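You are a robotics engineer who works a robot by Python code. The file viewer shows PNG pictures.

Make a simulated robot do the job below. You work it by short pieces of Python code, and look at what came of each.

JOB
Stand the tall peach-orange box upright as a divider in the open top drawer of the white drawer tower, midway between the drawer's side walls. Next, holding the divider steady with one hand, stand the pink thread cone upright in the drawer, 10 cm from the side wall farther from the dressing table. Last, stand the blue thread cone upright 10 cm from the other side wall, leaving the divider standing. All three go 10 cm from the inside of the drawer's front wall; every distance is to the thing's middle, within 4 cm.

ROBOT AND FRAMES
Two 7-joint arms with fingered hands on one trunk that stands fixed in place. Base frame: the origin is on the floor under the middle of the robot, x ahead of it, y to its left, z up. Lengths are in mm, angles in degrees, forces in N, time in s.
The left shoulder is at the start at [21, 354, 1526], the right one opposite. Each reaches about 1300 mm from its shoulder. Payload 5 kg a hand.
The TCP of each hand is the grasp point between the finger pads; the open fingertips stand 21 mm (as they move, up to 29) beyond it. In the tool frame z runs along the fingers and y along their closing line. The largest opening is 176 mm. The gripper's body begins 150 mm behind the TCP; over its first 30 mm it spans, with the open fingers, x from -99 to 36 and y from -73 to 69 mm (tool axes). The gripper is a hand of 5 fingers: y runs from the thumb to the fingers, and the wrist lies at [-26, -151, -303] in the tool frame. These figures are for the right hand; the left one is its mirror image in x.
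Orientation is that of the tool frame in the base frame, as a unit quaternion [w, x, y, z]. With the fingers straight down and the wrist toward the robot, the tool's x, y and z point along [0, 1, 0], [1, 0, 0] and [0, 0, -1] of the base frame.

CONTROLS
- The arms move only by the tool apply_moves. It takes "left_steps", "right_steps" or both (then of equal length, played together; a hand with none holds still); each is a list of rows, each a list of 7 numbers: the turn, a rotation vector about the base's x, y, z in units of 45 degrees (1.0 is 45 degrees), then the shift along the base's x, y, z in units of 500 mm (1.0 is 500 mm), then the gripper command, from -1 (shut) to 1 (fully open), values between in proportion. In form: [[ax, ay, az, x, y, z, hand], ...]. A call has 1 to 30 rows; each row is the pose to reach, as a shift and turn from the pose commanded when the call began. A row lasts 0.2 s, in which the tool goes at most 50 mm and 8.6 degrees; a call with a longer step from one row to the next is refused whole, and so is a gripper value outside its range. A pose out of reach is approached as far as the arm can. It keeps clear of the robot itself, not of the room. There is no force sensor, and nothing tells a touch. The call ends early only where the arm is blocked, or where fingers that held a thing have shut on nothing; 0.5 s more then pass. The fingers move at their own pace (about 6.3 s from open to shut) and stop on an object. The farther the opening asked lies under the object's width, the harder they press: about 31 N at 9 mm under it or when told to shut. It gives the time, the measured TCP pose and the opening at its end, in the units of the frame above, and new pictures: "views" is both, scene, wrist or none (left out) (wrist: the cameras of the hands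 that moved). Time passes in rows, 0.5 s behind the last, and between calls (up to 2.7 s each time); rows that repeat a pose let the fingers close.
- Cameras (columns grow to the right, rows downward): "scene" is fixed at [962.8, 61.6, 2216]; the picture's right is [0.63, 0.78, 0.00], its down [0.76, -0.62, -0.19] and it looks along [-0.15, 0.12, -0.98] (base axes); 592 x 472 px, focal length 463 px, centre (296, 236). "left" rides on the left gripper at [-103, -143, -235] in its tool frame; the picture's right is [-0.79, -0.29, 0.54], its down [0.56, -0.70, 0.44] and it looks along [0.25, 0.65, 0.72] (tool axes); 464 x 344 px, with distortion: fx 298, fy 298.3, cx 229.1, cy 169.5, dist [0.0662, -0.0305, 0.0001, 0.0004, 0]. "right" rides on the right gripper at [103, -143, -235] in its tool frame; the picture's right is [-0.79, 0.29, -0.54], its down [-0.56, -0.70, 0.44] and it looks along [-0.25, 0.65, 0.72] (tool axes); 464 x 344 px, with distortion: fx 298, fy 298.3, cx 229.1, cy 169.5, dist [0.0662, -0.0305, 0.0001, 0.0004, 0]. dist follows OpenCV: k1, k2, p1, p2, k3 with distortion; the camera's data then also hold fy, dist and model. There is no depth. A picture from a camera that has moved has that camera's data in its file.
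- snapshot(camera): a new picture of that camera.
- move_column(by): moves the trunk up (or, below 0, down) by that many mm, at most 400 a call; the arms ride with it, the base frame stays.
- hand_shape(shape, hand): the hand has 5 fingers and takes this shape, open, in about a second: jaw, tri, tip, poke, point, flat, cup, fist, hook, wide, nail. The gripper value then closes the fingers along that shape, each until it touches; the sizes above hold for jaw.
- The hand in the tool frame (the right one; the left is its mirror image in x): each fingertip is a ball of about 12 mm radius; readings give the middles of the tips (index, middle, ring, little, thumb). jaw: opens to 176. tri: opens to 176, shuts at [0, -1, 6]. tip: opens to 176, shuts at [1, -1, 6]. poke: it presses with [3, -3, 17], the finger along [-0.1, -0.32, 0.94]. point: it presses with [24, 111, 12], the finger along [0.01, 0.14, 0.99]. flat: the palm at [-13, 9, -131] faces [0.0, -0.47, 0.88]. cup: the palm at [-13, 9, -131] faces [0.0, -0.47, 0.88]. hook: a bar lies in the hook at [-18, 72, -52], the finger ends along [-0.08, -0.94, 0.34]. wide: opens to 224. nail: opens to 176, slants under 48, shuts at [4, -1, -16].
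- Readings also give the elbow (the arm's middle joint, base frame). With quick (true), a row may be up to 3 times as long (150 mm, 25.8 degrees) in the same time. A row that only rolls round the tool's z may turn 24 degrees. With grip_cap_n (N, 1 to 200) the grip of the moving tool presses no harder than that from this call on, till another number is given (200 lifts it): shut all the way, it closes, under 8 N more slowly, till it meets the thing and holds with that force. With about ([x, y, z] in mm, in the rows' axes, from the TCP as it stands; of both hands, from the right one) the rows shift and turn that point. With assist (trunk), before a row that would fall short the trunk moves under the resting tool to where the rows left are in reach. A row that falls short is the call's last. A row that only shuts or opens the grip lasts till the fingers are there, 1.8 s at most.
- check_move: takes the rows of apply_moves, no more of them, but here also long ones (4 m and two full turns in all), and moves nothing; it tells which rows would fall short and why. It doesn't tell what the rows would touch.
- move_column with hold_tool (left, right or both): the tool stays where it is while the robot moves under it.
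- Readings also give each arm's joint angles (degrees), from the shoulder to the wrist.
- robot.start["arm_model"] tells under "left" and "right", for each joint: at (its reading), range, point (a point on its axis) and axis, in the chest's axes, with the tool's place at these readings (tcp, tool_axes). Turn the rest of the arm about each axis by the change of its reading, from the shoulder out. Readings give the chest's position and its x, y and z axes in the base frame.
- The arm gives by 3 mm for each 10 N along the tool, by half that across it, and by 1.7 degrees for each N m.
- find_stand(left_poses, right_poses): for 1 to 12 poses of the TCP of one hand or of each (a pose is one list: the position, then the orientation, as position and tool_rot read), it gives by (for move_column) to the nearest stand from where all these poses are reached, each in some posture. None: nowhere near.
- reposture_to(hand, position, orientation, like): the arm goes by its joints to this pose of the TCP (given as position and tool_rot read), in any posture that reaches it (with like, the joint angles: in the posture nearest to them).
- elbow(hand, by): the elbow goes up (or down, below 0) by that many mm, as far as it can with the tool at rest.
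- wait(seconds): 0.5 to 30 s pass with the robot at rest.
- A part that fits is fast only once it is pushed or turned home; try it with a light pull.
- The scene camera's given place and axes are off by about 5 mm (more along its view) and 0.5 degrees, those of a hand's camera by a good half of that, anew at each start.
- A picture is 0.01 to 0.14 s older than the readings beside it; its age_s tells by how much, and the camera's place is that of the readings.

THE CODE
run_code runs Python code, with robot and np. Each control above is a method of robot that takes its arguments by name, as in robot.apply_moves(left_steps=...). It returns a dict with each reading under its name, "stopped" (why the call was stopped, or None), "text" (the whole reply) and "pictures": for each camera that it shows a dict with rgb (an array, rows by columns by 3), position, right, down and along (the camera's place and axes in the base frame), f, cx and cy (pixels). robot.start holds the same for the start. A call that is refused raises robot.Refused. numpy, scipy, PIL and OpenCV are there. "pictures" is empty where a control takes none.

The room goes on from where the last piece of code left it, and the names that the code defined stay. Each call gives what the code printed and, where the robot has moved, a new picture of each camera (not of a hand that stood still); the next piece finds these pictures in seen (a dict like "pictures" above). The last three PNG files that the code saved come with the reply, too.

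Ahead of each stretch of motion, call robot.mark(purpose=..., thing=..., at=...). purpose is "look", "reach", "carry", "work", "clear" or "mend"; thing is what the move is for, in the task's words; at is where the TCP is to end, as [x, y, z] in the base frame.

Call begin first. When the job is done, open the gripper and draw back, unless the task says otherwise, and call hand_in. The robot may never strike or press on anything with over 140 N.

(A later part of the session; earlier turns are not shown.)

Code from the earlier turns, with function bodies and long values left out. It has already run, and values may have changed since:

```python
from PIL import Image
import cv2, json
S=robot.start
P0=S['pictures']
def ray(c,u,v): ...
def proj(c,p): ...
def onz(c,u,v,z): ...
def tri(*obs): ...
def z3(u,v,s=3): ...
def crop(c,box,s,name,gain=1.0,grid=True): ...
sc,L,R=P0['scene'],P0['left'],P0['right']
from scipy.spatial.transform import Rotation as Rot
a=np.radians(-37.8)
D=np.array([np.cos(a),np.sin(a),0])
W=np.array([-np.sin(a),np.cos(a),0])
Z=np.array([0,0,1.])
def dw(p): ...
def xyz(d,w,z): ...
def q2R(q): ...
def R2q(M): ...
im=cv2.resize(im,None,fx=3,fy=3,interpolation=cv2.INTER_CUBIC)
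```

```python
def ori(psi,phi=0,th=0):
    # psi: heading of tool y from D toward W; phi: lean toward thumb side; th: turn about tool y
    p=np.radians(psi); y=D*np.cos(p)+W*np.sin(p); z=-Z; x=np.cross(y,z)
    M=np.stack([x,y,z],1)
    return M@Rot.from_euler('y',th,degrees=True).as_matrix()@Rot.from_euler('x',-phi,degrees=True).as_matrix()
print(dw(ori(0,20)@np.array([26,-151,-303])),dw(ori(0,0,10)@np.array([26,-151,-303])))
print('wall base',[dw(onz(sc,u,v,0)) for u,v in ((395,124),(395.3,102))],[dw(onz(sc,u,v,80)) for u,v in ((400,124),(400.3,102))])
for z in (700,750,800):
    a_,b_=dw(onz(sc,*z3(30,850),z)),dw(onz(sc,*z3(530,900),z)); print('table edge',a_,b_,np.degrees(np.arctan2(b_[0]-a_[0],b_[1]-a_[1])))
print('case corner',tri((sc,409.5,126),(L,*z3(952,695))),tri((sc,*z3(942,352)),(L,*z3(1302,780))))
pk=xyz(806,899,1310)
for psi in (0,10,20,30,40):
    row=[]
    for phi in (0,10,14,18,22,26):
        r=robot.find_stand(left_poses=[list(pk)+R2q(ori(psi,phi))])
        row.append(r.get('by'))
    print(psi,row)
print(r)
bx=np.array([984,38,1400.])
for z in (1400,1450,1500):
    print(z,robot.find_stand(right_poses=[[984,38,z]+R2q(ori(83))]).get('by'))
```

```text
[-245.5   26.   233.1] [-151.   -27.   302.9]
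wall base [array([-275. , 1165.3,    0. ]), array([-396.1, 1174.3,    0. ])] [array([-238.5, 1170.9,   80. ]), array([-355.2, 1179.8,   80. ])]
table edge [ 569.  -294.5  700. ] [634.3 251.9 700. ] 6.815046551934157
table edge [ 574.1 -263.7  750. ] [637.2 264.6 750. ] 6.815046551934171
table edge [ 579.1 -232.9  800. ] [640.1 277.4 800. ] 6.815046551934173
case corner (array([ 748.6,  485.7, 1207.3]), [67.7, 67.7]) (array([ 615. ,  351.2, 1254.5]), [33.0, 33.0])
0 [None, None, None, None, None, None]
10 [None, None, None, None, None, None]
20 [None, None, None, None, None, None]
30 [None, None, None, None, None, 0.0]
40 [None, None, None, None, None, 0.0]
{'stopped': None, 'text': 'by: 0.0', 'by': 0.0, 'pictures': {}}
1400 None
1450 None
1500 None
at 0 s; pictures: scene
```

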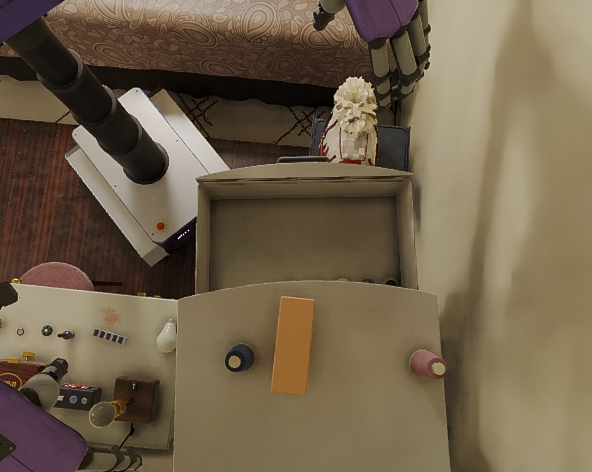

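```python
cur={h:(np.array(S[h+'_position'],float),q2R(S[h+'_tool_rot'])) for h in ('left','right')}
def row(h,p,M,g):
    p0,M0=cur[h]
    rv=Rot.from_matrix(M@M0.T).as_rotvec(degrees=True)/45
    return [float(x) for x in list(rv)+list((np.array(p)-p0)/500)+[g]]
print(robot.check_move(right_steps=[row('right',[984,38,1400],ori(83),1)])['text'])
print(robot.check_move(left_steps=[row('left',pk,ori(25,20),1)])['text'])
print(robot.check_move(left_steps=[row('left',pk,ori(25,10),1)])['text'])
AM=S['arm_model']
def fk(h,q):
    m=AM[h]; T=np.eye(3); t=np.zeros(3); pts=[]
    for i in range(7):
        ax=np.array(m['axis'][i]); ax/=np.linalg.norm(ax); p=np.array(m['point'][i])
        pts.append(T@p+t)
        Ri=Rot.from_rotvec(ax*np.radians(q[i]-m['at'][i])).as_matrix()
        t=T@(p-Ri@p)+t; T=T@Ri
    return T@np.array(m['tcp'])+t, T@np.array(m['tool_axes']).T, np.array(pts)
for e in (2,10,20,30,40,50,60):
    q=list(AM['left']['at']); q[3]=e; p,M,pts=fk('left',q); print(e,np.linalg.norm(pts[5]-pts[1]),M.T@(pts[5]-p))
```

```text
right hand would fall short: row 1 (row 1: joint 7 at its end (1 is at the shoulder); short by 59.0 mm and 7.0 degrees; another posture of the arm reaches the last pose; with assist the robot looks for a place from which the rows are in reach)
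right fingertips at the last pose, as now bent (base frame): [[1045.0, 116.0, 1394.0], [1067.0, 94.0, 1393.0], [1088.0, 75.0, 1400.0], [1105.0, 54.0, 1432.0], [911.0, -35.0, 1396.0]]
every row is in reach
left fingertips at the last pose, as now bent (base frame): [[1276.0, 184.0, 1340.0], [1283.0, 213.0, 1339.0], [1288.0, 242.0, 1346.0], [1281.0, 271.0, 1375.0], [1094.0, 237.0, 1273.0]]
left hand would fall short: row 1 (row 1: the arm is stretched; short by 18.0 mm and 0.0 degrees; no clear posture reaches the last pose from here; it does with the tool turned by [16.0, -25.0, 4.0] degrees about the base axes; with assist the robot looks for a place from which the rows are in reach)
left fingertips at the last pose, as now bent (base frame): [[1280.0, 183.0, 1322.0], [1287.0, 213.0, 1322.0], [1293.0, 241.0, 1329.0], [1290.0, 269.0, 1360.0], [1089.0, 238.0, 1289.0]]
2 961.093317323305 [  26.3 -150.7 -302.7]
10 962.7190652934704 [  26.3 -150.7 -302.7]
20 958.1672286982507 [  26.3 -150.7 -302.7]
30 946.3349115991873 [  26.3 -150.7 -302.7]
40 927.3126137410719 [  26.3 -150.7 -302.7]
50 901.2458767989713 [  26.3 -150.7 -302.7]
60 868.3342494519081 [  26.3 -150.7 -302.7]
at 0 s; pictures: scene
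```

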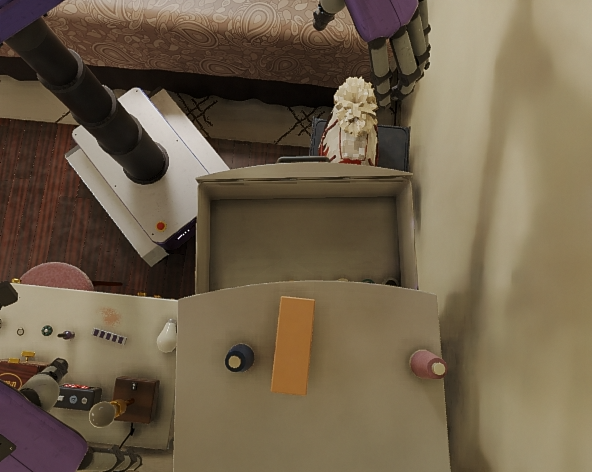

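```python
from scipy.optimize import least_squares
CH=np.array(S['chest position']); CA=np.array(S['chest axes']).T
def fkb(h,q,dz=0):
    p,M,pts=fk(h,q); c=CH+[0,0,dz]
    return CA@p+c, CA@M, pts@CA.T+c
def ik(h,p,M,q0,dz=0,ez=None):
    def f(q):
        pp,MM,pts=fkb(h,q,dz)
        r=list(pp-p)+list(Rot.from_matrix(MM@M.T).as_rotvec(degrees=True)*5)+list((q-q0)*0.003)
        if ez is not None: r.append((pts[3][2]-ez)*0.02)
        return r
    s=least_squares(f,np.array(q0,float)); return s.x,np.linalg.norm(s.fun[:6])
qr=np.array(AM['right']['at']); ql=np.array(AM['left']['at'])
for dz in (0,110):
  for th in (-30,-20,-10,0,10,20):
    for phi in (0,):
        M=ori(83,phi,th)
        out=[]
        for ez in (1450,1580,1750):
            q,e=ik('right',np.array([984,38,1400]),M,qr,dz,ez+dz); out.append((np.round(q[3:]).tolist(),round(e)))
        print(dz,th,dw(M@[-26,-151,-303]),out)
print('place')
for dz in (0,110):
  for th in (-30,-20,-10,0,10,20):
        M=ori(90,0,th); out=[]
        for ez in (1300,1500,1700):
            q,e=ik('right',xyz(500,660,1230),M,qr,dz,ez+dz); out.append((np.round(q[3:]).tolist(),round(e)))
        print(dz,th,out)
```

```text
0 -30 [-146.4 -134.2  275.4] [([61.0, -156.0, 84.0, -191.0], 0), ([61.0, -125.0, 70.0, -175.0], 0), ([61.0, -85.0, 45.0, -167.0], 0)]
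0 -20 [ -97.  -140.2  293.6] [([55.0, -157.0, 85.0, -196.0], 0), ([55.0, -116.0, 69.0, -179.0], 0), ([55.0, -64.0, 42.0, -179.0], 0)]
0 -10 [ -45.2 -146.6  302.9] [([47.0, -168.0, 88.0, -204.0], 0), ([47.0, -107.0, 69.0, -183.0], 0), ([47.0, -36.0, 43.0, -194.0], 0)]
0 0 [   7.4 -153.   303. ] [([38.0, -162.0, 87.0, -204.0], 0), ([38.0, -99.0, 70.0, -189.0], 0), ([38.0, 8.0, 49.0, -213.0], 0)]
0 10 [  59.2 -159.4  293.9] [([23.0, -153.0, 83.0, -204.0], 0), ([22.0, -103.0, 75.0, -198.0], 0), ([22.0, 24.0, 62.0, -214.0], 0)]
0 20 [ 108.7 -165.5  275.8] [([9.0, -99.0, 76.0, -204.0], 11), ([9.0, -83.0, 74.0, -204.0], 11), ([9.0, -86.0, 75.0, -204.0], 11)]
110 -30 [-146.4 -134.2  275.4] [([64.0, -143.0, 73.0, -178.0], 0), ([64.0, -120.0, 59.0, -165.0], 0), ([64.0, -76.0, 29.0, -159.0], 0)]
110 -20 [ -97.  -140.2  293.6] [([59.0, -136.0, 72.0, -182.0], 0), ([59.0, -108.0, 56.0, -171.0], 0), ([59.0, -45.0, 26.0, -181.0], 0)]
110 -10 [ -45.2 -146.6  302.9] [([52.0, -130.0, 73.0, -186.0], 0), ([52.0, -94.0, 54.0, -178.0], 0), ([52.0, -3.0, 30.0, -209.0], 0)]
110 0 [   7.4 -153.   303. ] [([44.0, -128.0, 75.0, -192.0], 0), ([44.0, -78.0, 54.0, -187.0], 0), ([44.0, 21.0, 40.0, -221.0], 0)]
110 10 [  59.2 -159.4  293.9] [([32.0, -147.0, 80.0, -203.0], 0), ([32.0, -56.0, 57.0, -198.0], 0), ([32.0, 30.0, 52.0, -222.0], 0)]
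110 20 [ 108.7 -165.5  275.8] [([9.0, -97.0, 71.0, -207.0], 4), ([9.0, -47.0, 68.0, -209.0], 4), ([7.0, -111.0, 72.0, -209.0], 4)]
place
0 -30 [([79.0, -169.0, 87.0, -181.0], 0), ([79.0, -137.0, 73.0, -153.0], 0), ([79.0, -111.0, 48.0, -134.0], 0)]
0 -20 [([77.0, -162.0, 87.0, -182.0], 0), ([77.0, -128.0, 68.0, -155.0], 0), ([77.0, -100.0, 41.0, -140.0], 0)]
0 -10 [([74.0, -156.0, 87.0, -183.0], 0), ([74.0, -118.0, 63.0, -158.0], 0), ([74.0, -84.0, 35.0, -150.0], 0)]
0 0 [([70.0, -151.0, 87.0, -185.0], 0), ([70.0, -106.0, 59.0, -162.0], 0), ([70.0, -61.0, 30.0, -167.0], 0)]
0 10 [([65.0, -149.0, 89.0, -188.0], 0), ([65.0, -93.0, 55.0, -168.0], 0), ([65.0, -28.0, 28.0, -190.0], 0)]
0 20 [([59.0, -146.0, 89.0, -190.0], 0), ([59.0, -78.0, 53.0, -175.0], 0), ([59.0, 10.0, 34.0, -215.0], 0)]
110 -30 [([77.0, -163.0, 77.0, -169.0], 0), ([77.0, -136.0, 62.0, -142.0], 0), ([77.0, -110.0, 32.0, -116.0], 0)]
110 -20 [([75.0, -154.0, 75.0, -170.0], 0), ([75.0, -127.0, 56.0, -146.0], 0), ([75.0, -99.0, 24.0, -125.0], 0)]
110 -10 [([72.0, -145.0, 73.0, -173.0], 0), ([72.0, -116.0, 50.0, -151.0], 0), ([72.0, -73.0, 16.0, -146.0], 0)]
110 0 [([68.0, -137.0, 72.0, -176.0], 0), ([68.0, -102.0, 45.0, -159.0], 0), ([68.0, -17.0, 14.0, -195.0], 0)]
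110 10 [([63.0, -128.0, 71.0, -179.0], 0), ([63.0, -83.0, 41.0, -169.0], 0), ([63.0, 39.0, 24.0, -236.0], 0)]
110 20 [([56.0, -121.0, 71.0, -184.0], 0), ([56.0, -61.0, 39.0, -184.0], 0), ([56.0, 53.0, 37.0, -241.0], 0)]
at 0 s; pictures: none, as the robot has not moved
```

```python
robot.mark(purpose='reach',thing='peach-orange box',at=[870,-285,1529])
r=robot.move_column(by=110); print(r['text'])
def upd(r):
    global last
    last=r
    for h in ('left','right'):
        if h+'_position' in r: cur[h]=(np.array(r[h+'_position'],float),q2R(r[h+'_tool_rot']))
upd(r)
P1={c:robot.snapshot(camera=c)['pictures'][c] for c in ('scene','left','right')}
def big(c,name,s=3,gain=1.2):
    Image.fromarray(np.clip(c['rgb']*gain,0,255).astype(np.uint8)).resize((c['rgb'].shape[1]*s,c['rgb'].shape[0]*s),Image.LANCZOS).save(name)
big(P1['left'],'a.png');big(P1['right'],'b.png')
```

```text
time: 1.9
left_position: [653.9, 464.7, 1533.7]
left_tool_rot: [-0.001, 0.707, 0.707, 0.0]
left_gripper_width: 175.7
left_shape: jaw
left_fingertips: [[-11.9, 99.5, 5.6], [19.2, 99.9, 6.8], [48.3, 101.3, 0.1], [75.1, 98.0, -32.2], [-0.1, -101.5, 3.6]]
left_joint angles: [63.5, 60.1, -28.0, 123.7, 67.8, -105.4, 44.2]
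left_elbow: [267.3, 778.1, 1544.1]
right_position: [870.4, -286.8, 1528.0]
right_tool_rot: [0.001, 0.707, 0.707, -0.002]
right_gripper_width: 175.6
right_shape: jaw
right_fingertips: [[10.7, 100.0, 6.2], [-18.3, 100.2, 6.4], [-47.2, 101.2, 0.2], [-74.7, 97.6, -31.6], [0.0, -100.8, 4.3]]
right_joint angles: [94.6, 40.2, -72.5, 94.7, -115.2, 87.2, -128.8]
right_elbow: [422.2, -649.7, 1677.4]
trunk travel left (down, up): [-794.0, 7.0]
chest position: [24.7, -0.4, 1635.1]
chest axes: [[0.9999, -0.0002, -0.0141], [0.0002, 1.0, -0.0001], [0.0141, 0.0001, 0.9999]]
at 2 s; pictures: scene, right, left, a.png, b.png
```

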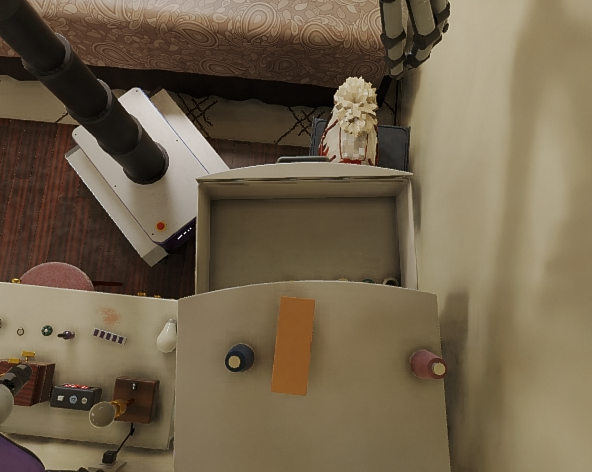

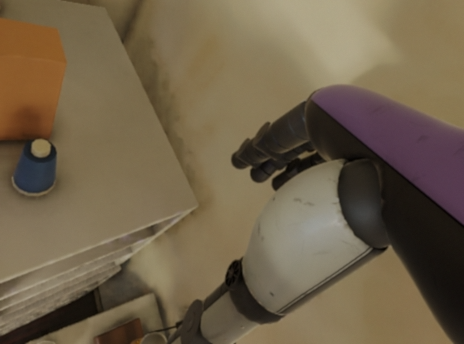

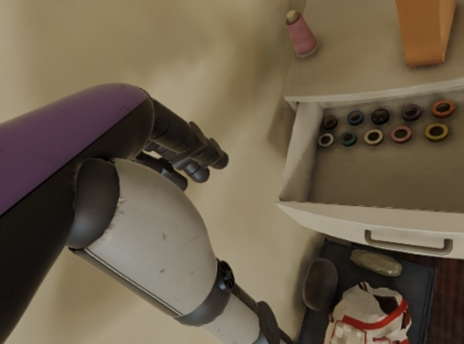

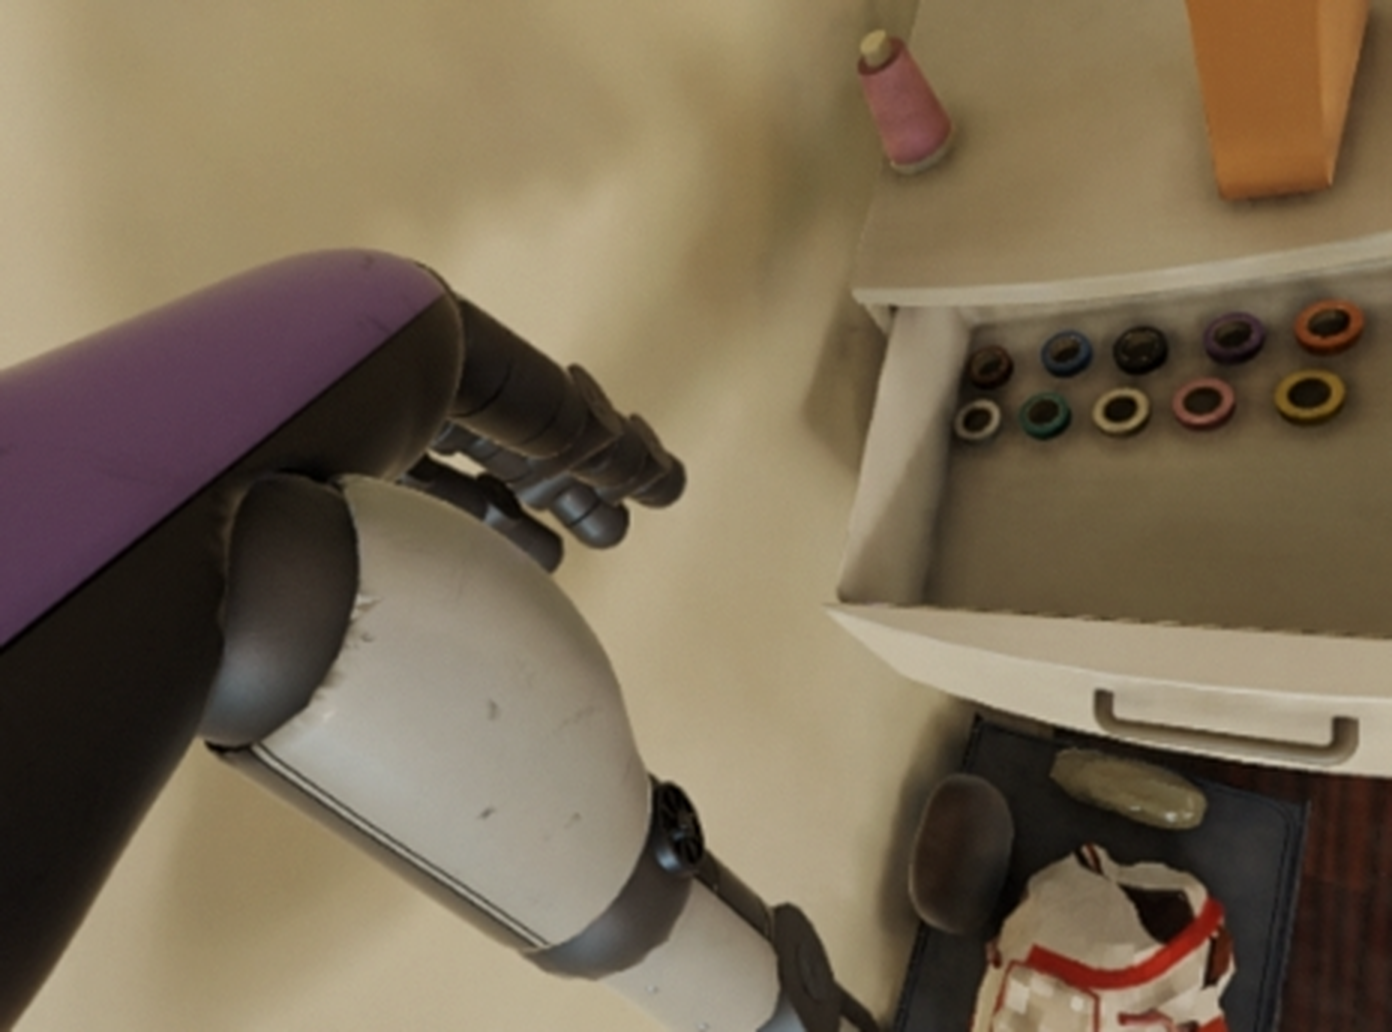

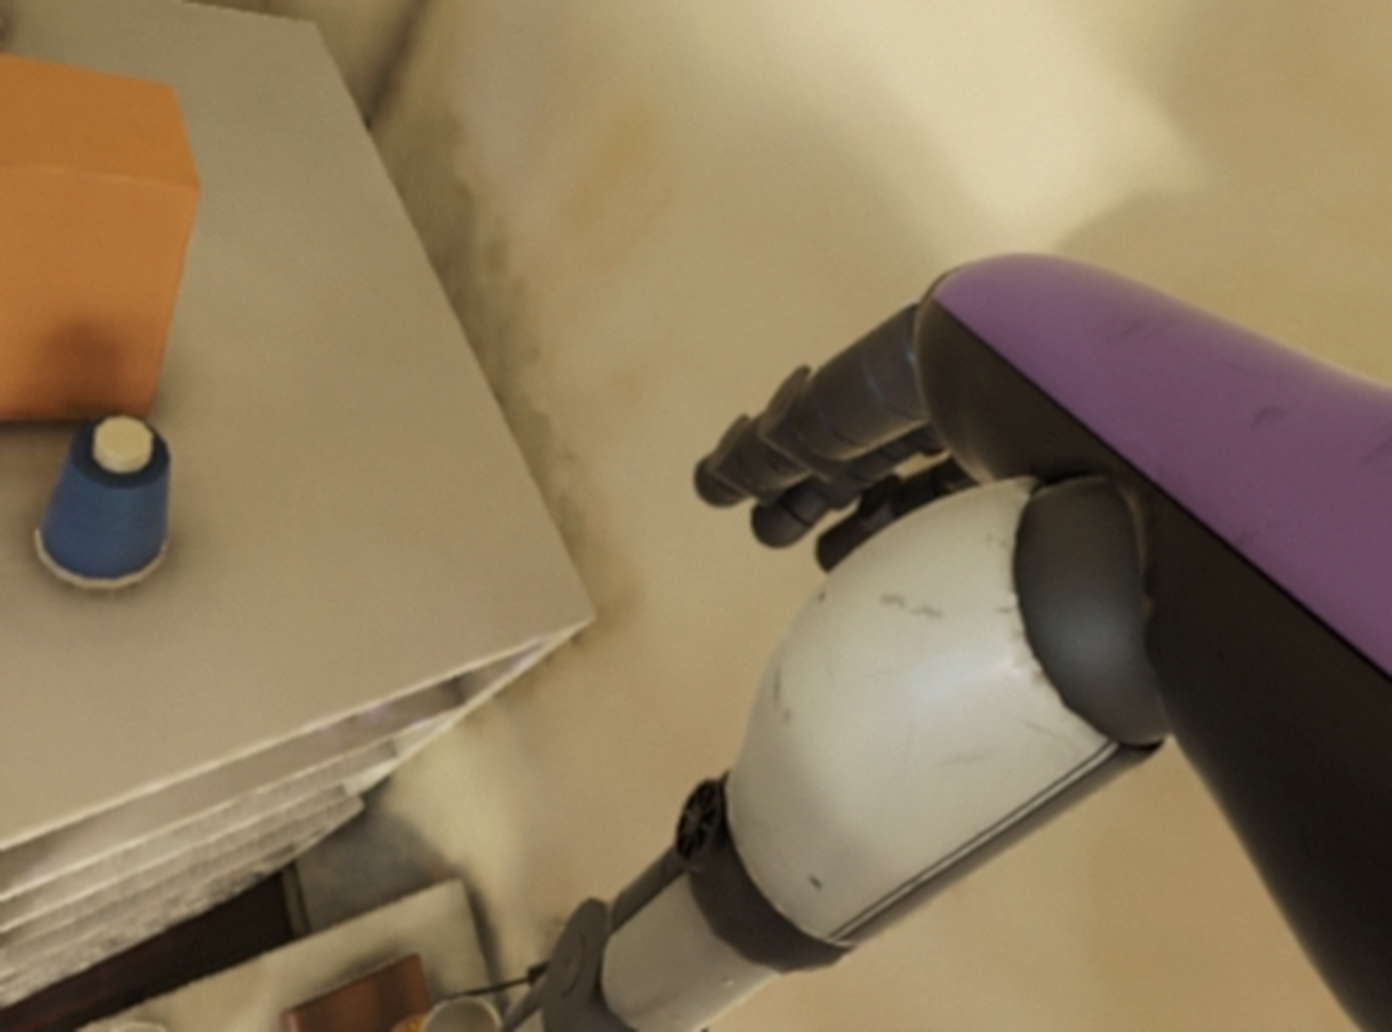

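```python
L1,R1=P1['left'],P1['right']
def adj(c,e):
    c=dict(c); A=np.stack([c['right'],c['down'],c['along']],1)
    c['position']=np.array(c['position'])+A@e[:3]
    A=A@Rot.from_rotvec(np.radians(e[3:])).as_matrix()
    c['right'],c['down'],c['along']=A.T
    return c
init=dict(zt=1228,bd=754,bw=633,ba=-6.8,bl=157,bt=57,bh=200,pd=806,pw=897,ud=786,uw=524,ch=112,
 td0=665,td1=1060,tw0=388,tw1=938,fd=385,fw=917,fz=1198,zf=1055,dd0=400,dw0=421,dw1=905,rot=0)
def boxpt(s,i,j,k):
    a=np.radians(s['ba']); return xyz(s['bd']+i*s['bl']/2*np.cos(a)-j*s['bt']/2*np.sin(a), s['bw']+i*s['bl']/2*np.sin(a)+j*s['bt']/2*np.cos(a), s['zt']+k*s['bh'])
def tw(s,d,w,z):
    a=np.radians(s['rot']); d-=650;w-=660
    return xyz(650+d*np.cos(a)-w*np.sin(a),660+d*np.sin(a)+w*np.cos(a),z)
OBS=[]
def ob(n,c,uv,f,sig=0.7): OBS.append((n,c,np.array(uv,float),f,sig))
for uv,(i,j) in zip(((280.5,295.8),(314.5,298.9),(306,395),(270.3,391.5)),((-1,-1),(-1,1),(1,1),(1,-1))):
    ob('scene',sc,uv,lambda s,i=i,j=j:boxpt(s,i,j,1))
ob('right',R1,z3(201,187),lambda s:boxpt(s,1,-1,1)); ob('right',R1,z3(171,85),lambda s:boxpt(s,1,1,1)); ob('right',R1,z3(150,417),lambda s:boxpt(s,1,-1,0),1)
ob('left',L,z3(1200,75),lambda s:boxpt(s,-1,1,0),1); ob('left',L,z3(1320,55),lambda s:boxpt(s,-1,-1,0),1)
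ob('left',L1,z3(1222,199),lambda s:boxpt(s,-1,1,0),1); ob('left',L1,z3(1330,189),lambda s:boxpt(s,-1,-1,0),1)
ptip=lambda s:xyz(s['pd'],s['pw'],s['zt']+s['ch']); utip=lambda s:xyz(s['ud'],s['uw'],s['zt']+s['ch'])
ob('scene',sc,(438.7,368.4),ptip,.5); ob('left',L1,z3(874,41),ptip,.5)
ob('scene',sc,(234.3,361.3),utip,.5); ob('right',R,(49.8,99.8),utip,.5); ob('right',R1,z3(124,439),utip,.5)
c1=lambda s:tw(s,s['td0'],s['tw1'],s['zt'])
ob('scene',sc,z3(1309,885),c1); ob('left',L,z3(796,204),c1); ob('left',L1,z3(853,291),c1)
ob('scene',sc,z3(533,900),lambda s:tw(s,s['td0'],s['tw0'],s['zt']))
c2=lambda s:tw(s,s['td1'],s['tw0'],s['zt'])
ob('right',R,z3(673,560),c2); ob('right',R1,z3(596,615),c2)
ob('right',R1,z3(315,22),lambda s:tw(s,s['td1'],s['tw1'],s['zt']))
c3=lambda s:tw(s,s['fd'],s['fw'],s['fz'])
ob('scene',sc,z3(1239,523),c3); ob('left',L,z3(754,547),c3); ob('left',L1,z3(824,604),c3)
ob('scene',sc,(209.7,199.7),lambda s:tw(s,s['dd0'],s['dw0'],s['zf'])); ob('scene',sc,(395.5,196),lambda s:tw(s,s['dd0'],s['dw1'],s['zf']))
for k,(a0,a1) in enumerate((((312.5,118),z3(978,417)),((364,112.3),z3(1121,408)),((394,107.5),z3(1204,400)),((433.6,102.8),z3(1309,393)))):
    init[f's{k}d']=630;init[f's{k}w']=880-80*k;init[f's{k}z']=1060
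    f=lambda s,k=k:xyz(s[f's{k}d'],s[f's{k}w'],s[f's{k}z'])
    ob('left',L,a0,f,.5);ob('left',L1,a1,f,.5)
    if k==0: ob('scene',sc,(390.5,286.5),f,1)
    if k==1: ob('scene',sc,(342.3,287),f,1)
ob('scene',sc,z3(180,1098),lambda s:np.array(S['right_position'])+q2R(S['right_tool_rot'])@np.array(S['right_fingertips'][4]),2)
ob('scene',sc,z3(964,66),lambda s:np.array(S['left_position'])+q2R(S['left_tool_rot'])@np.array(S['left_fingertips'][4]),2)
def solve():
    keys=list(init); cams=['scene','left','right']
    def un(x): return dict(zip(keys,x[:len(keys)])),{n:x[len(keys)+6*i:len(keys)+6*i+6] for i,n in enumerate(cams)}
    def f(x):
        s,E=un(x); r=[]
        for n,c,uv,fn,sig in OBS: r+=list((proj(adj(c,E[n]),fn(s))[0]-uv)/sig)
        r+=list(E['scene']/[4,4,7,.35,.35,.35])+list(E['left']/[2.5,2.5,3,.25,.25,.25])+list(E['right']/[2.5,2.5,3,.25,.25,.25])
        r.append((s['zf']-(s['s1z']-13))/5)
        return r
    o=least_squares(f,np.array([init[k] for k in keys]+[0]*18,float))
    sd=np.sqrt(np.diag(np.linalg.inv(o.jac.T@o.jac)))
    s,E=un(o.x)
    print({k:(round(float(s[k]),1),round(float(sd[i]),1)) for i,k in enumerate(keys)}); print({k:np.round(v,2).tolist() for k,v in E.items()}); print('cost',o.cost,'max',np.abs(o.fun).max(),np.argmax(np.abs(o.fun))//2)
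    return s,E
s,E=solve()
print('room corner', [dw(onz(R1,*z3(u,v),z)) for u,v,z in ((418,5,1100),(418,5,1000),(372,120,900),(372,120,800))])
```

```text
{'zt': (1215.2, 3.4), 'bd': (757.2, 2.0), 'bw': (638.8, 1.9), 'ba': (-7.0, 0.4), 'bl': (158.6, 1.3), 'bt': (58.4, 0.9), 'bh': (201.5, 2.1), 'pd': (810.3, 2.7), 'pw': (908.0, 3.0), 'ud': (788.3, 2.1), 'uw': (528.5, 1.9), 'ch': (115.2, 1.7), 'td0': (665.8, 2.2), 'td1': (1062.1, 3.6), 'tw0': (392.0, 2.1), 'tw1': (948.9, 3.1), 'fd': (384.9, 2.2), 'fw': (925.0, 3.3), 'fz': (1189.5, 4.5), 'zf': (1027.4, 7.4), 'dd0': (392.2, 3.1), 'dw0': (423.9, 3.1), 'dw1': (919.3, 4.0), 'rot': (-0.1, 0.2), 's0d': (633.8, 3.3), 's0w': (889.5, 3.4), 's0z': (1041.7, 5.5), 's1d': (632.4, 3.2), 's1w': (766.9, 2.7), 's1z': (1040.4, 5.5), 's2d': (630.0, 12.7), 's2w': (705.2, 3.7), 's2z': (1047.1, 17.8), 's3d': (629.1, 12.0), 's3w': (636.1, 2.4), 's3z': (1046.9, 16.8)}
{'scene': [2.05, 1.84, -4.47, 0.06, 0.29, 0.07], 'left': [1.34, 1.16, -0.35, -0.07, -0.07, 0.29], 'right': [0.7, 0.09, -1.32, -0.34, -0.35, -0.18]}
cost 12.15766747167044 max 1.3874103560905027 48
room corner [array([1294.1, 1150.3, 1100. ]), array([1385.9, 1278.4, 1000. ]), array([1309.9, 1176. ,  900. ]), array([1382.3, 1277.4,  800. ])]
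at 2 s; pictures: none, as the robot has not moved
```

```python
CH=np.array(last['chest position']); CA=np.array(last['chest axes']).T
for th,phi in ((-10,0),(-15,0),(-20,0),(-25,0),(-30,0),(-20,5),(-20,-5)):
    Mg=ori(83,phi,th); Mp=ori(90,phi,th)
    rows=[row('right',xyz(740,640,1480),Mg,0),row('right',xyz(757,639,1385),Mg,0),row('right',xyz(750,639,1415),Mg,0),row('right',xyz(500,668,1415),Mp,0),row('right',xyz(496,668,1197),Mp,0)]
    print(th,phi,robot.check_move(right_steps=rows)['text'].split('\n')[0])
    for ez in (1650,1700,1750,1800):
        q,e=ik('right',xyz(757,639,1385),Mg,np.array(last['right_joint angles']),0,ez); print('    ',ez,q,round(e))
```

```text
-10 0 right hand would fall short: row 1, 2, 3, 4 (row 1: joint 7 at its end (1 is at the shoulder); short by 29.0 mm and 4.0 degrees; another posture of the arm reaches the last pose; with assist the robot looks for a place from which the rows are in reach)
     1650 [  91.2    4.3  -84.8   51.1 -102.8   58.1 -179.3] 0
     1700 [  98.1    4.  -100.4   51.1  -88.5   50.7 -178.4] 0
     1750 [ 105.     1.7 -116.8   51.1  -71.5   43.  -180.3] 0
     1800 [ 112.    -3.5 -136.    51.1  -46.4   34.9 -188. ] 0
-15 0 right hand would fall short: row 1, 2, 3 (row 1: joint 7 at its end (1 is at the shoulder); short by 12.0 mm and 2.0 degrees; another posture of the arm reaches the last pose; with assist the robot looks for a place from which the rows are in reach)
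     1650 [  91.3    4.5  -85.7   54.6 -109.    58.6 -175.8] 0
     1700 [  98.1    4.2 -100.    54.6  -96.6   51.5 -173.9] 0
     1750 [ 104.9    2.  -115.    54.6  -82.3   43.7 -174. ] 0
     1800 [ 111.9   -2.6 -132.1   54.6  -62.    35.1 -178.3] 0
-20 0 every row is in reach
     1650 [  91.4    4.4  -86.8   57.6 -114.9   59.3 -172.7] 0
     1700 [  98.1    4.  -100.1   57.6 -104.    52.5 -169.8] 0
     1750 [ 104.9    2.  -114.    57.7  -91.7   45.  -168.4] 0
     1800 [ 111.8   -2.4 -129.7   57.7  -75.1   36.2 -169.9] 0
-25 0 every row is in reach
     1650 [  91.5    4.2  -88.1   60.3 -120.5   60.4 -169.8] 0
     1700 [  98.1    3.7 -100.6   60.3 -110.8   53.9 -166.1] 0
     1750 [ 104.9    1.6 -113.7   60.3 -100.    46.6 -163.5] 0
     1800 [ 111.8   -2.6 -128.3   60.3  -86.2   37.9 -162.8] 0
-30 0 every row is in reach
     1650 [  91.6    3.8  -89.6   62.6 -125.9   61.6 -167.2] 0
     1700 [  98.2    3.1 -101.5   62.6 -117.    55.5 -162.9] 0
     1750 [ 104.9    1.  -113.9   62.6 -107.4   48.5 -159.2] 0
     1800 [ 111.8   -3.2 -127.8   62.6  -95.5   40.  -156.8] 0
-20 5 every row is in reach
     1650 [  91.6    8.3  -89.    63.8 -116.4   53.8 -168.8] 0
     1700 [  98.2    7.8 -101.1   63.8 -107.7   47.2 -165.4] 0
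     1750 [ 104.8    5.7 -113.7   63.8  -98.    39.9 -162.9] 0
     1800 [ 111.6    1.7 -127.5   63.8  -85.4   31.4 -162.5] 0
-20 -5 right hand would fall short: row 1, 2, 3 (row 1: joint 7 at its end (1 is at the shoulder); short by 16.0 mm and 2.0 degrees; another posture of the arm reaches the last pose; with assist the robot looks for a place from which the rows are in reach)
     1650 [  91.2   -0.1  -84.3   50.1 -114.4   64.6 -176.8] 0
     1700 [  98.1   -0.3  -99.8   50.1 -100.5   57.5 -174.3] 0
     1750 [ 105.1   -2.6 -116.1   50.2  -84.5   49.6 -173.8] 0
     1800 [ 112.3   -7.8 -135.6   50.2  -61.9   40.4 -177.8] 0
at 2 s; pictures: scene
```

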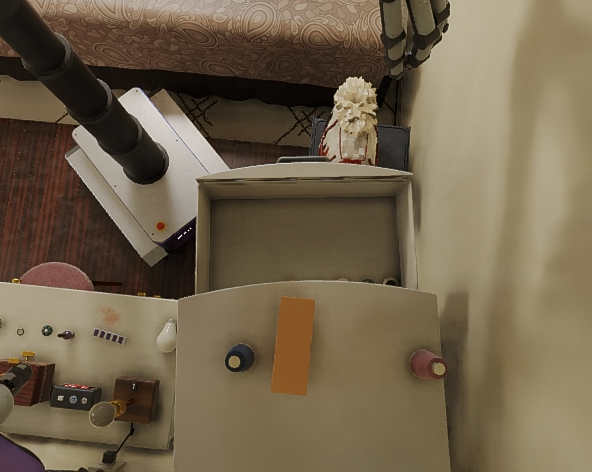

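```python
robot.mark(purpose='reach',thing='peach-orange box',at=[float(v) for v in xyz(757,639,1385)])
r=robot.hand_shape(shape='tri',hand='right'); upd(r); print(r['right_fingertips'],r['right_gripper_width'])
big(robot.snapshot(camera='right')['pictures']['right'],'a.png',2,1.5)
```

```text
[[15.3, 99.1, 5.3], [-15.3, 99.7, 6.6], [-44.0, -12.6, -93.2], [-63.8, -15.0, -99.2], [0.0, -100.8, 4.3]] 173.8
at 3 s; pictures: scene, a.png
```

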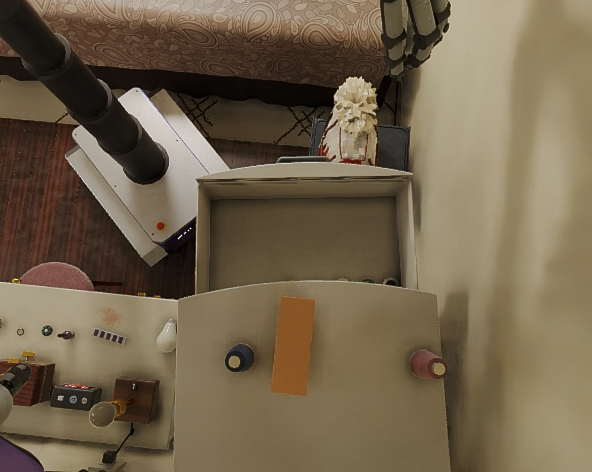

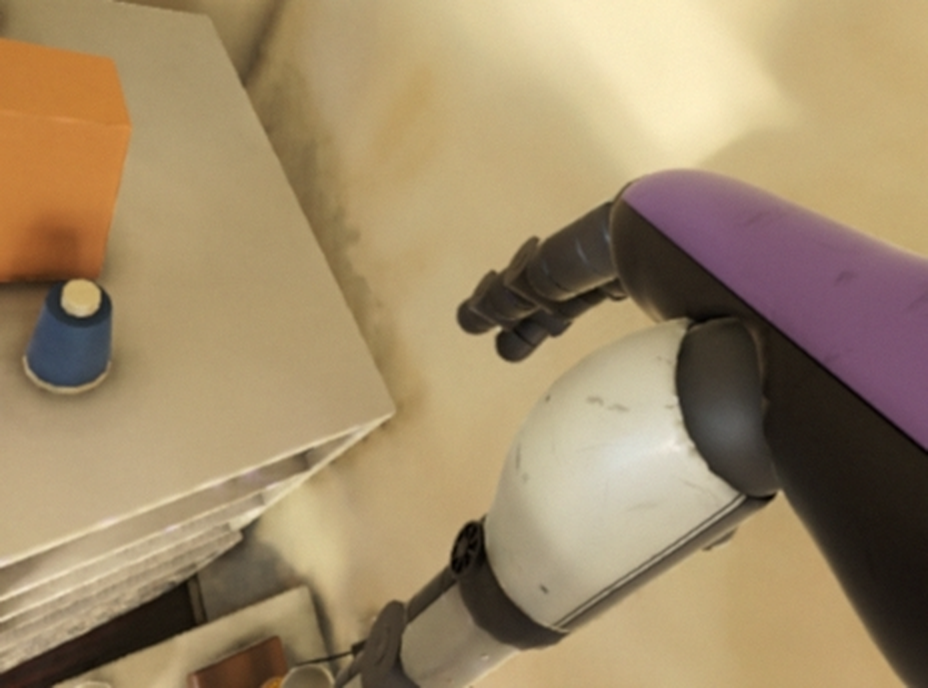

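```python
from scipy.interpolate import PchipInterpolator
from scipy.spatial.transform import Slerp
G={'left':1.0,'right':1.0}
def gv(mm): return float(np.clip(mm/175*2-1,-1,1))
def path(h,wps,n=None,vmax=42,amax=7.5):
    # wps: list of (pos, M, g); smooth timed rows from the present pose
    P=[cur[h][0]]+[np.array(w[0],float) for w in wps]; Ms=[cur[h][1]]+[w[1] for w in wps]; gs=[G[h]]+[w[2] for w in wps]
    seg=[max(np.linalg.norm(P[i+1]-P[i])/vmax,np.degrees(Rot.from_matrix(Ms[i+1]@Ms[i].T).magnitude())/amax,0.05) for i in range(len(wps))]
    t=np.r_[0,np.cumsum(seg)]
    if n is None: n=int(np.ceil(t[-1]*1.3))+2
    u=np.linspace(0,1,2001); v=np.minimum(1,np.minimum(u,1-u)/0.2+0.08); c=np.cumsum(v); c=(c-c[0])/(c[-1]-c[0])
    ts=np.clip(np.interp(np.arange(1,n+1)/n,u,c)*t[-1],0,t[-1])
    pp=PchipInterpolator(t,np.array([dw(p) for p in P]))(ts); rr=Slerp(t,Rot.from_matrix(np.array(Ms)))(ts).as_matrix(); gg=np.interp(ts,t,gs)
    return [row(h,xyz(*pp[i]),rr[i],gg[i]) for i in range(n)]
def show(r):
    print('stopped',r['stopped'],'t',r['time'])
    for h in ('left','right'):
        if h+'_position' in r:
            print(h,'dw',dw(r[h+'_position']),'open',r[h+'_gripper_width'],'q',r[h+'_joint angles'],'elbow dw',dw(r[h+'_elbow'])); print('   tips',r[h+'_fingertips'])
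def go(left=None,right=None,**kw):
    a={}
    if left is not None: a['left_steps']=left
    if right is not None: a['right_steps']=right
    c=robot.check_move(**a)['text']
    if 'every row is in reach' not in c: print('NOT MOVED:',c); return None
    r=robot.apply_moves(**a,**kw); upd(r); show(r)
    if left is not None: G['left']=left[-1][6]
    if right is not None: G['right']=right[-1][6]
    return r
TH=-24
Mg=ori(83,0,TH)
rows=path('right',[(xyz(738,641,1466),Mg,gv(100))],n=15)
robot.mark(purpose='reach',thing='peach-orange box',at=[float(v) for v in xyz(757,639,1385)])
r=go(right=rows)
```

```text
stopped None t 7.2
left dw [ 231.   767.6 1534.1] open 175.7 q [63.6, 60.1, -28.0, 123.6, 67.9, -105.5, 44.2] elbow dw [-261.9  781.2 1551.7]
   tips [[-11.9, 99.5, 5.6], [19.2, 99.9, 6.8], [48.3, 101.3, 0.1], [75.1, 98.0, -32.2], [-0.1, -101.5, 3.6]]
right dw [ 735.4  641.6 1467.3] open 99.6 q [96.2, 5.0, -83.9, 65.2, -118.8, 67.2, -168.5] elbow dw [ 631.5   29.9 1694. ]
   tips [[14.5, 61.4, 7.1], [-15.7, 61.9, 6.9], [-42.6, -12.8, -96.7], [-62.8, -15.1, -108.2], [0.1, -63.7, 4.7]]
at 7 s; pictures: scene, right
```

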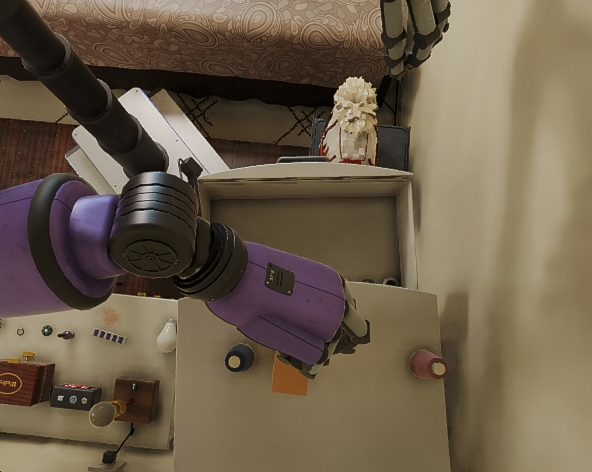

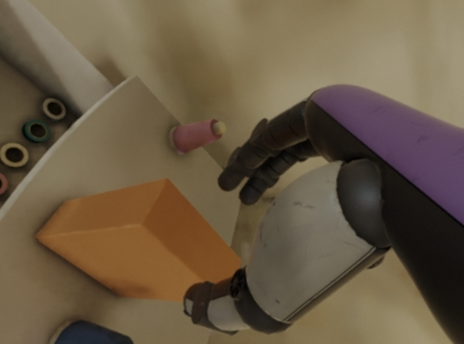

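```python
R2=seen['right']; sc2=seen['scene']
def overlay(c,n,pts,name,sc_=3,gain=1.5,box=None):
    im=np.clip(c['rgb']*gain,0,255).astype(np.uint8)
    x0,y0,x1,y1=box or (0,0,im.shape[1],im.shape[0])
    im=cv2.resize(im[y0:y1,x0:x1],None,fx=sc_,fy=sc_,interpolation=cv2.INTER_CUBIC)
    for u,v in proj(adj(c,E[n]),pts): cv2.circle(im,(int((u-x0+.5)*sc_),int((v-y0+.5)*sc_)),2,(0,255,0),-1)
    Image.fromarray(im).save(name)
pts=[boxpt(s,i,j,k) for i in(-1,1) for j in (-1,1) for k in (0,1)]+[ptip(s),utip(s),c1(s)]+[xyz(s[f's{k}d'],s[f's{k}w'],s[f's{k}z']) for k in range(3)]
overlay(R2,'right',pts,'a.png')
crop(R2,(0,60,250,260),5,'b.png',1.7)
print(proj(adj(R2,E['right']),pts))
```

```text
[[ 30.3 237.2]
 [136.  224.7]
 [ 61.9 200.7]
 [164.5 177.4]
 [119.2 296.3]
 [226.1 305.8]
 [138.4 261.2]
 [239.5 260. ]
 [220.9 126.7]
 [124.1 357.3]
 [134.8  74. ]
 [ 54.5 108.5]
 [ 13.4 154.4]
 [-11.4 181.4]]
at 7 s; pictures: a.png, b.png
```

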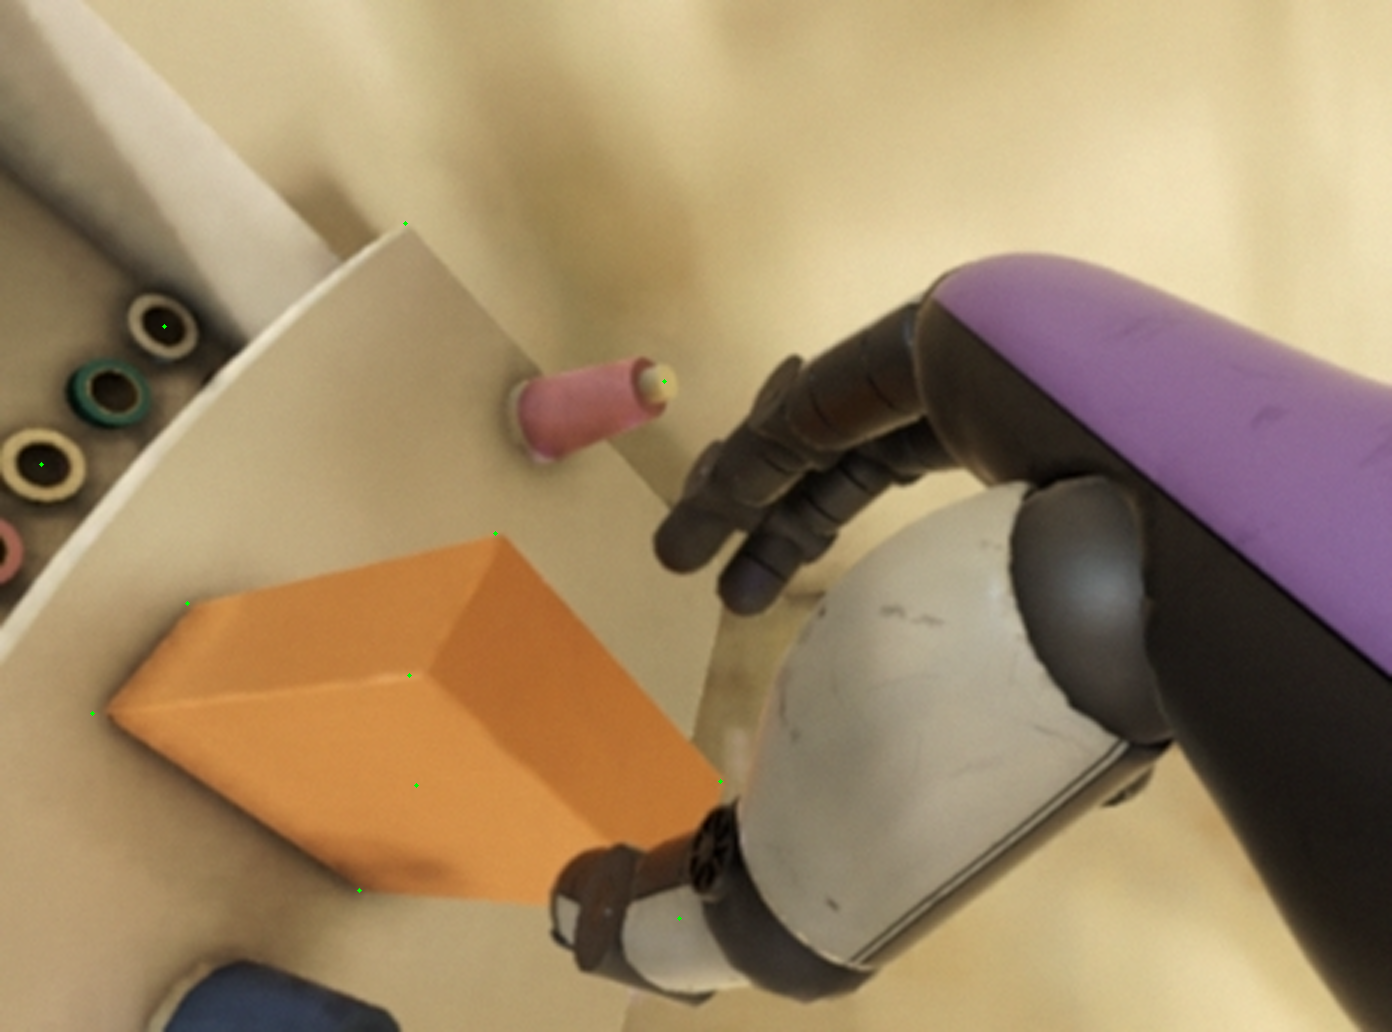

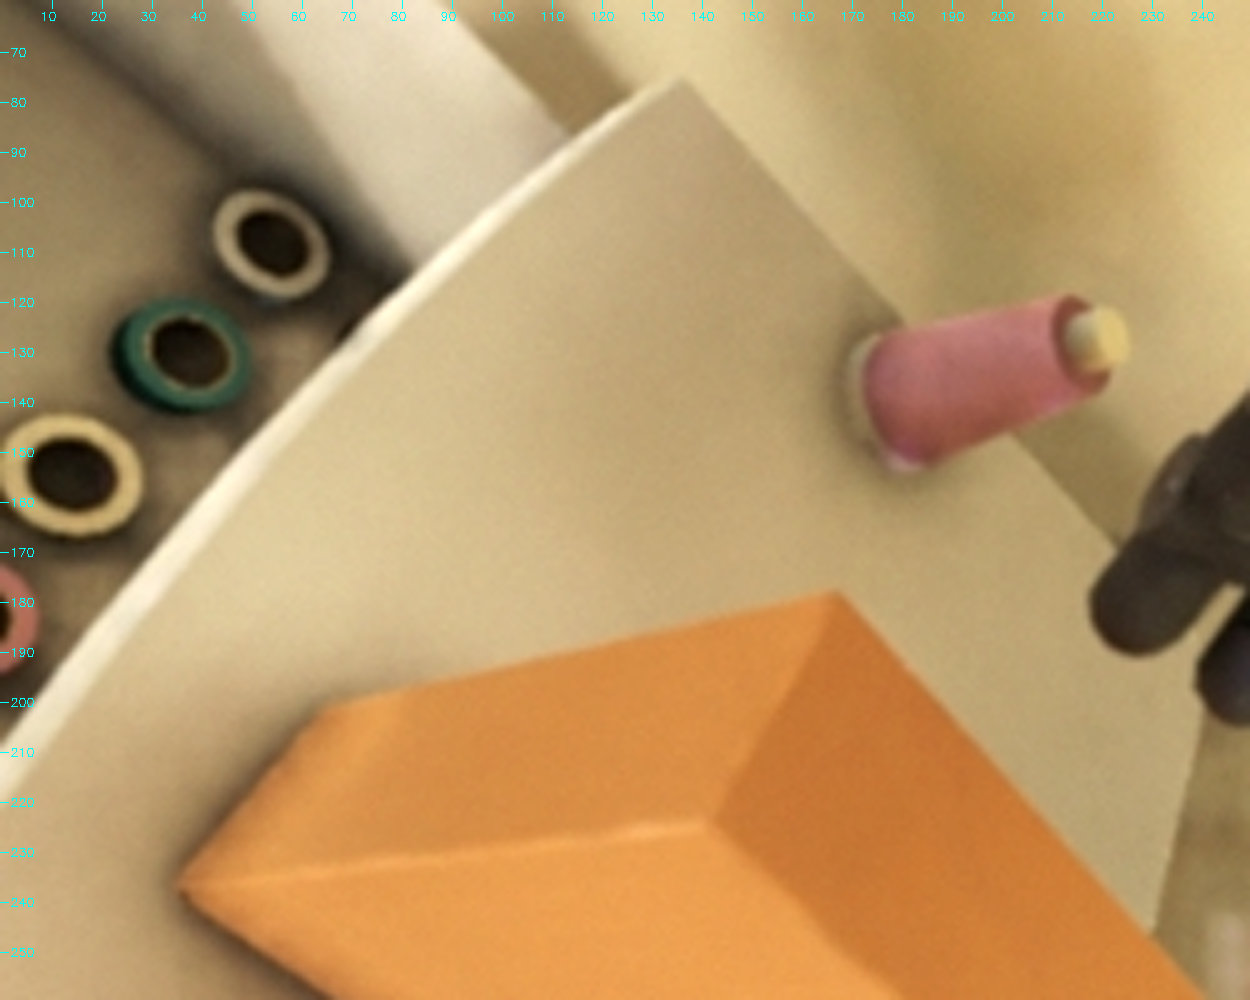

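```python
ob('right',R2,(35,237.3),lambda s:boxpt(s,-1,-1,0)); ob('right',R2,(141.5,224),lambda s:boxpt(s,-1,-1,1)); ob('right',R2,(65,201),lambda s:boxpt(s,-1,1,0)); ob('right',R2,(167,177.3),lambda s:boxpt(s,-1,1,1)); ob('right',R2,z3(358,891),lambda s:boxpt(s,1,-1,0),1)
ob('right',R2,(221.3,126.8),ptip,.5); ob('right',R2,(136.6,75.7),c1)
ob('right',R2,(53.8,108.2),lambda s:xyz(s['s0d'],s['s0w'],s['s0z']),.5); ob('right',R2,(13.8,154.4),lambda s:xyz(s['s1d'],s['s1w'],s['s1z']),.5)
s,E=solve()
c=adj(R2,E['right']); print('floor/side edge',[(z,dw(onz(c,20,70,z))) for z in (1020,1030,1040,1050)])
c=adj(sc,E['scene']); print('floor/side edge',[(z,dw(onz(c,399.5,265,z))) for z in (1020,1030,1040,1050)])
c=adj(R2,E['right']); print('rim',[(z,dw(onz(c,103,76,z))) for z in (1150,1160,1170,1180)])
c=adj(sc,E['scene']); print('rim',[(z,dw(onz(c,417.3,284,z))) for z in (1150,1160,1170,1180)])
```

```text
{'zt': (1217.1, 2.3), 'bd': (757.5, 1.5), 'bw': (640.0, 1.7), 'ba': (-7.3, 0.3), 'bl': (157.0, 0.9), 'bt': (58.1, 0.6), 'bh': (201.8, 1.4), 'pd': (810.1, 2.1), 'pw': (908.6, 2.8), 'ud': (787.5, 1.5), 'uw': (529.8, 1.6), 'ch': (114.8, 1.4), 'td0': (666.3, 1.5), 'td1': (1062.0, 2.8), 'tw0': (393.3, 1.5), 'tw1': (949.6, 2.9), 'fd': (384.9, 1.5), 'fw': (925.0, 3.2), 'fz': (1191.1, 3.9), 'zf': (1031.7, 6.3), 'dd0': (392.7, 2.6), 'dw0': (425.2, 2.8), 'dw1': (918.9, 3.8), 'rot': (-0.2, 0.2), 's0d': (631.1, 1.9), 's0w': (888.2, 3.0), 's0z': (1046.8, 3.9), 's1d': (630.8, 1.7), 's1w': (766.9, 2.4), 's1z': (1044.7, 3.9), 's2d': (631.0, 12.4), 's2w': (706.1, 3.5), 's2z': (1048.1, 17.8), 's3d': (630.3, 11.7), 's3w': (637.1, 2.1), 's3z': (1047.9, 16.8)}
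{'scene': [3.57, 3.47, -4.34, 0.17, 0.27, 0.11], 'left': [0.35, -0.12, -0.33, -0.1, -0.07, 0.24], 'right': [-0.64, -0.77, -3.81, -0.33, -0.17, -0.03]}
cost 24.399065685698524 max 1.7991410888781447 18
floor/side edge [(1020, array([ 551.4,  923.4, 1020. ])), (1030, array([ 551. ,  916.9, 1030. ])), (1040, array([ 550.6,  910.4, 1040. ])), (1050, array([ 550.2,  904. , 1050. ]))]
floor/side edge [(1020, array([ 576.5,  921. , 1020. ])), (1030, array([ 577.7,  918.7, 1030. ])), (1040, array([ 579. ,  916.4, 1040. ])), (1050, array([ 580.3,  914.1, 1050. ]))]
rim [(1150, array([ 640.2,  948.5, 1150. ])), (1160, array([ 637.9,  939.8, 1160. ])), (1170, array([ 635.6,  931.1, 1170. ])), (1180, array([ 633.3,  922.4, 1180. ]))]
rim [(1150, array([ 637.9,  929. , 1150. ])), (1160, array([ 638.7,  926.3, 1160. ])), (1170, array([ 639.5,  923.7, 1170. ])), (1180, array([ 640.4,  921. , 1180. ]))]
at 7 s; pictures: none, as the robot has not moved
```

```python
Mg=ori(82.7,0,TH); pg=xyz(756,640.7,1386)
rows=path('right',[(pg,Mg,gv(86))],n=5)
rows+=[row('right',pg,Mg,gv(42))]
r=go(right=rows,grip_cap_n=22)
```

```text
stopped None t 10.8
left dw [ 231.3  767.8 1533.9] open 175.7 q [63.6, 60.1, -28.0, 123.6, 67.9, -105.5, 44.2] elbow dw [-261.9  781.2 1551.7]
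   tips [[-11.9, 99.5, 5.6], [19.2, 99.9, 6.8], [48.3, 101.3, 0.1], [75.1, 98.0, -32.2], [-0.1, -101.5, 3.6]]
right dw [ 757.8  640.1 1387. ] open 52.5 q [91.8, 5.9, -86.8, 64.7, -121.5, 62.3, -167.7] elbow dw [ 636.6   26.1 1653.7]
   tips [[15.3, 37.5, 6.0], [-15.5, 37.9, 7.3], [-43.9, -9.3, -113.7], [-65.3, -9.6, -123.2], [0.2, -41.4, 5.5]]
at 11 s; pictures: scene, right
```

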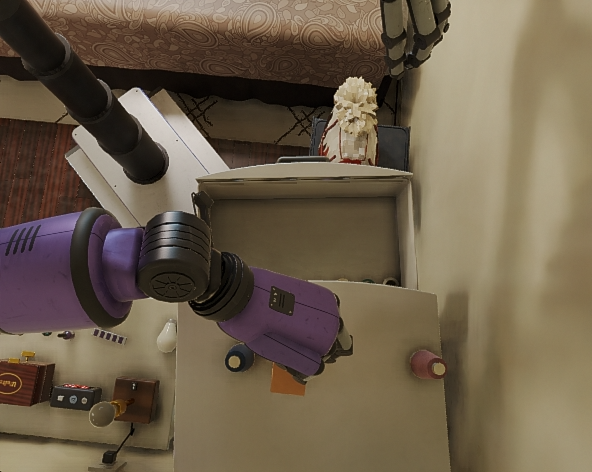

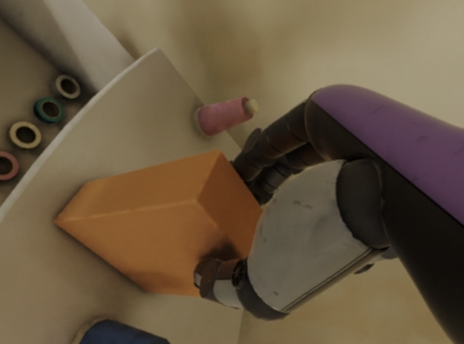

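```python
R3=seen['right']
bp=np.array([boxpt(s,i,j,k) for i in(-1,1) for j in (-1,1) for k in (0,1)])
overlay(R3,'right',list(bp)+[ptip(s),c1(s)],'a.png',2)
pG,MG=cur['right']; boxT=(bp-pG)@MG   # box corners in the tool frame
Mp=ori(89.8,0,TH)
robot.mark(purpose='carry',thing='peach-orange box',at=[float(v) for v in xyz(496,668,1201)])
rows=path('right',[(xyz(750,641,1415),Mg,gv(42)),(xyz(600,660,1425),ori(87,0,TH),gv(42)),(xyz(510,668,1418),Mp,gv(42)),(xyz(500,668,1385),Mp,gv(42))],n=14)
r=go(right=rows)
if r:
    L2=robot.snapshot(camera='left')['pictures']['left']; R4=robot.snapshot(camera='right')['pictures']['right']
    bnow=boxT@cur['right'][1].T+cur['right'][0]
    overlay(R4,'right',bnow,'b.png',3); overlay(L2,'left',bnow,'c.png',3)
```

```text
stopped None t 14.2
left dw [ 231.2  768.1 1533.8] open 175.7 q [63.7, 60.0, -28.0, 123.5, 67.8, -105.6, 44.2] elbow dw [-261.9  781.2 1551.7]
   tips [[-11.9, 99.5, 5.6], [19.2, 99.9, 6.8], [48.3, 101.3, 0.1], [75.1, 98.0, -32.2], [-0.1, -101.5, 3.6]]
right dw [ 499.3  668.  1384.7] open 52.7 q [95.7, -3.3, -91.5, 79.4, -123.9, 68.5, -149.1] elbow dw [ 581.9   85.1 1684.9]
   tips [[15.3, 37.5, 6.0], [-16.3, 36.8, 6.8], [-44.6, -6.9, -113.6], [-65.1, -8.6, -122.6], [0.2, -41.4, 5.5]]
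at 14 s; pictures: scene, right, a.png, b.png, c.png
```

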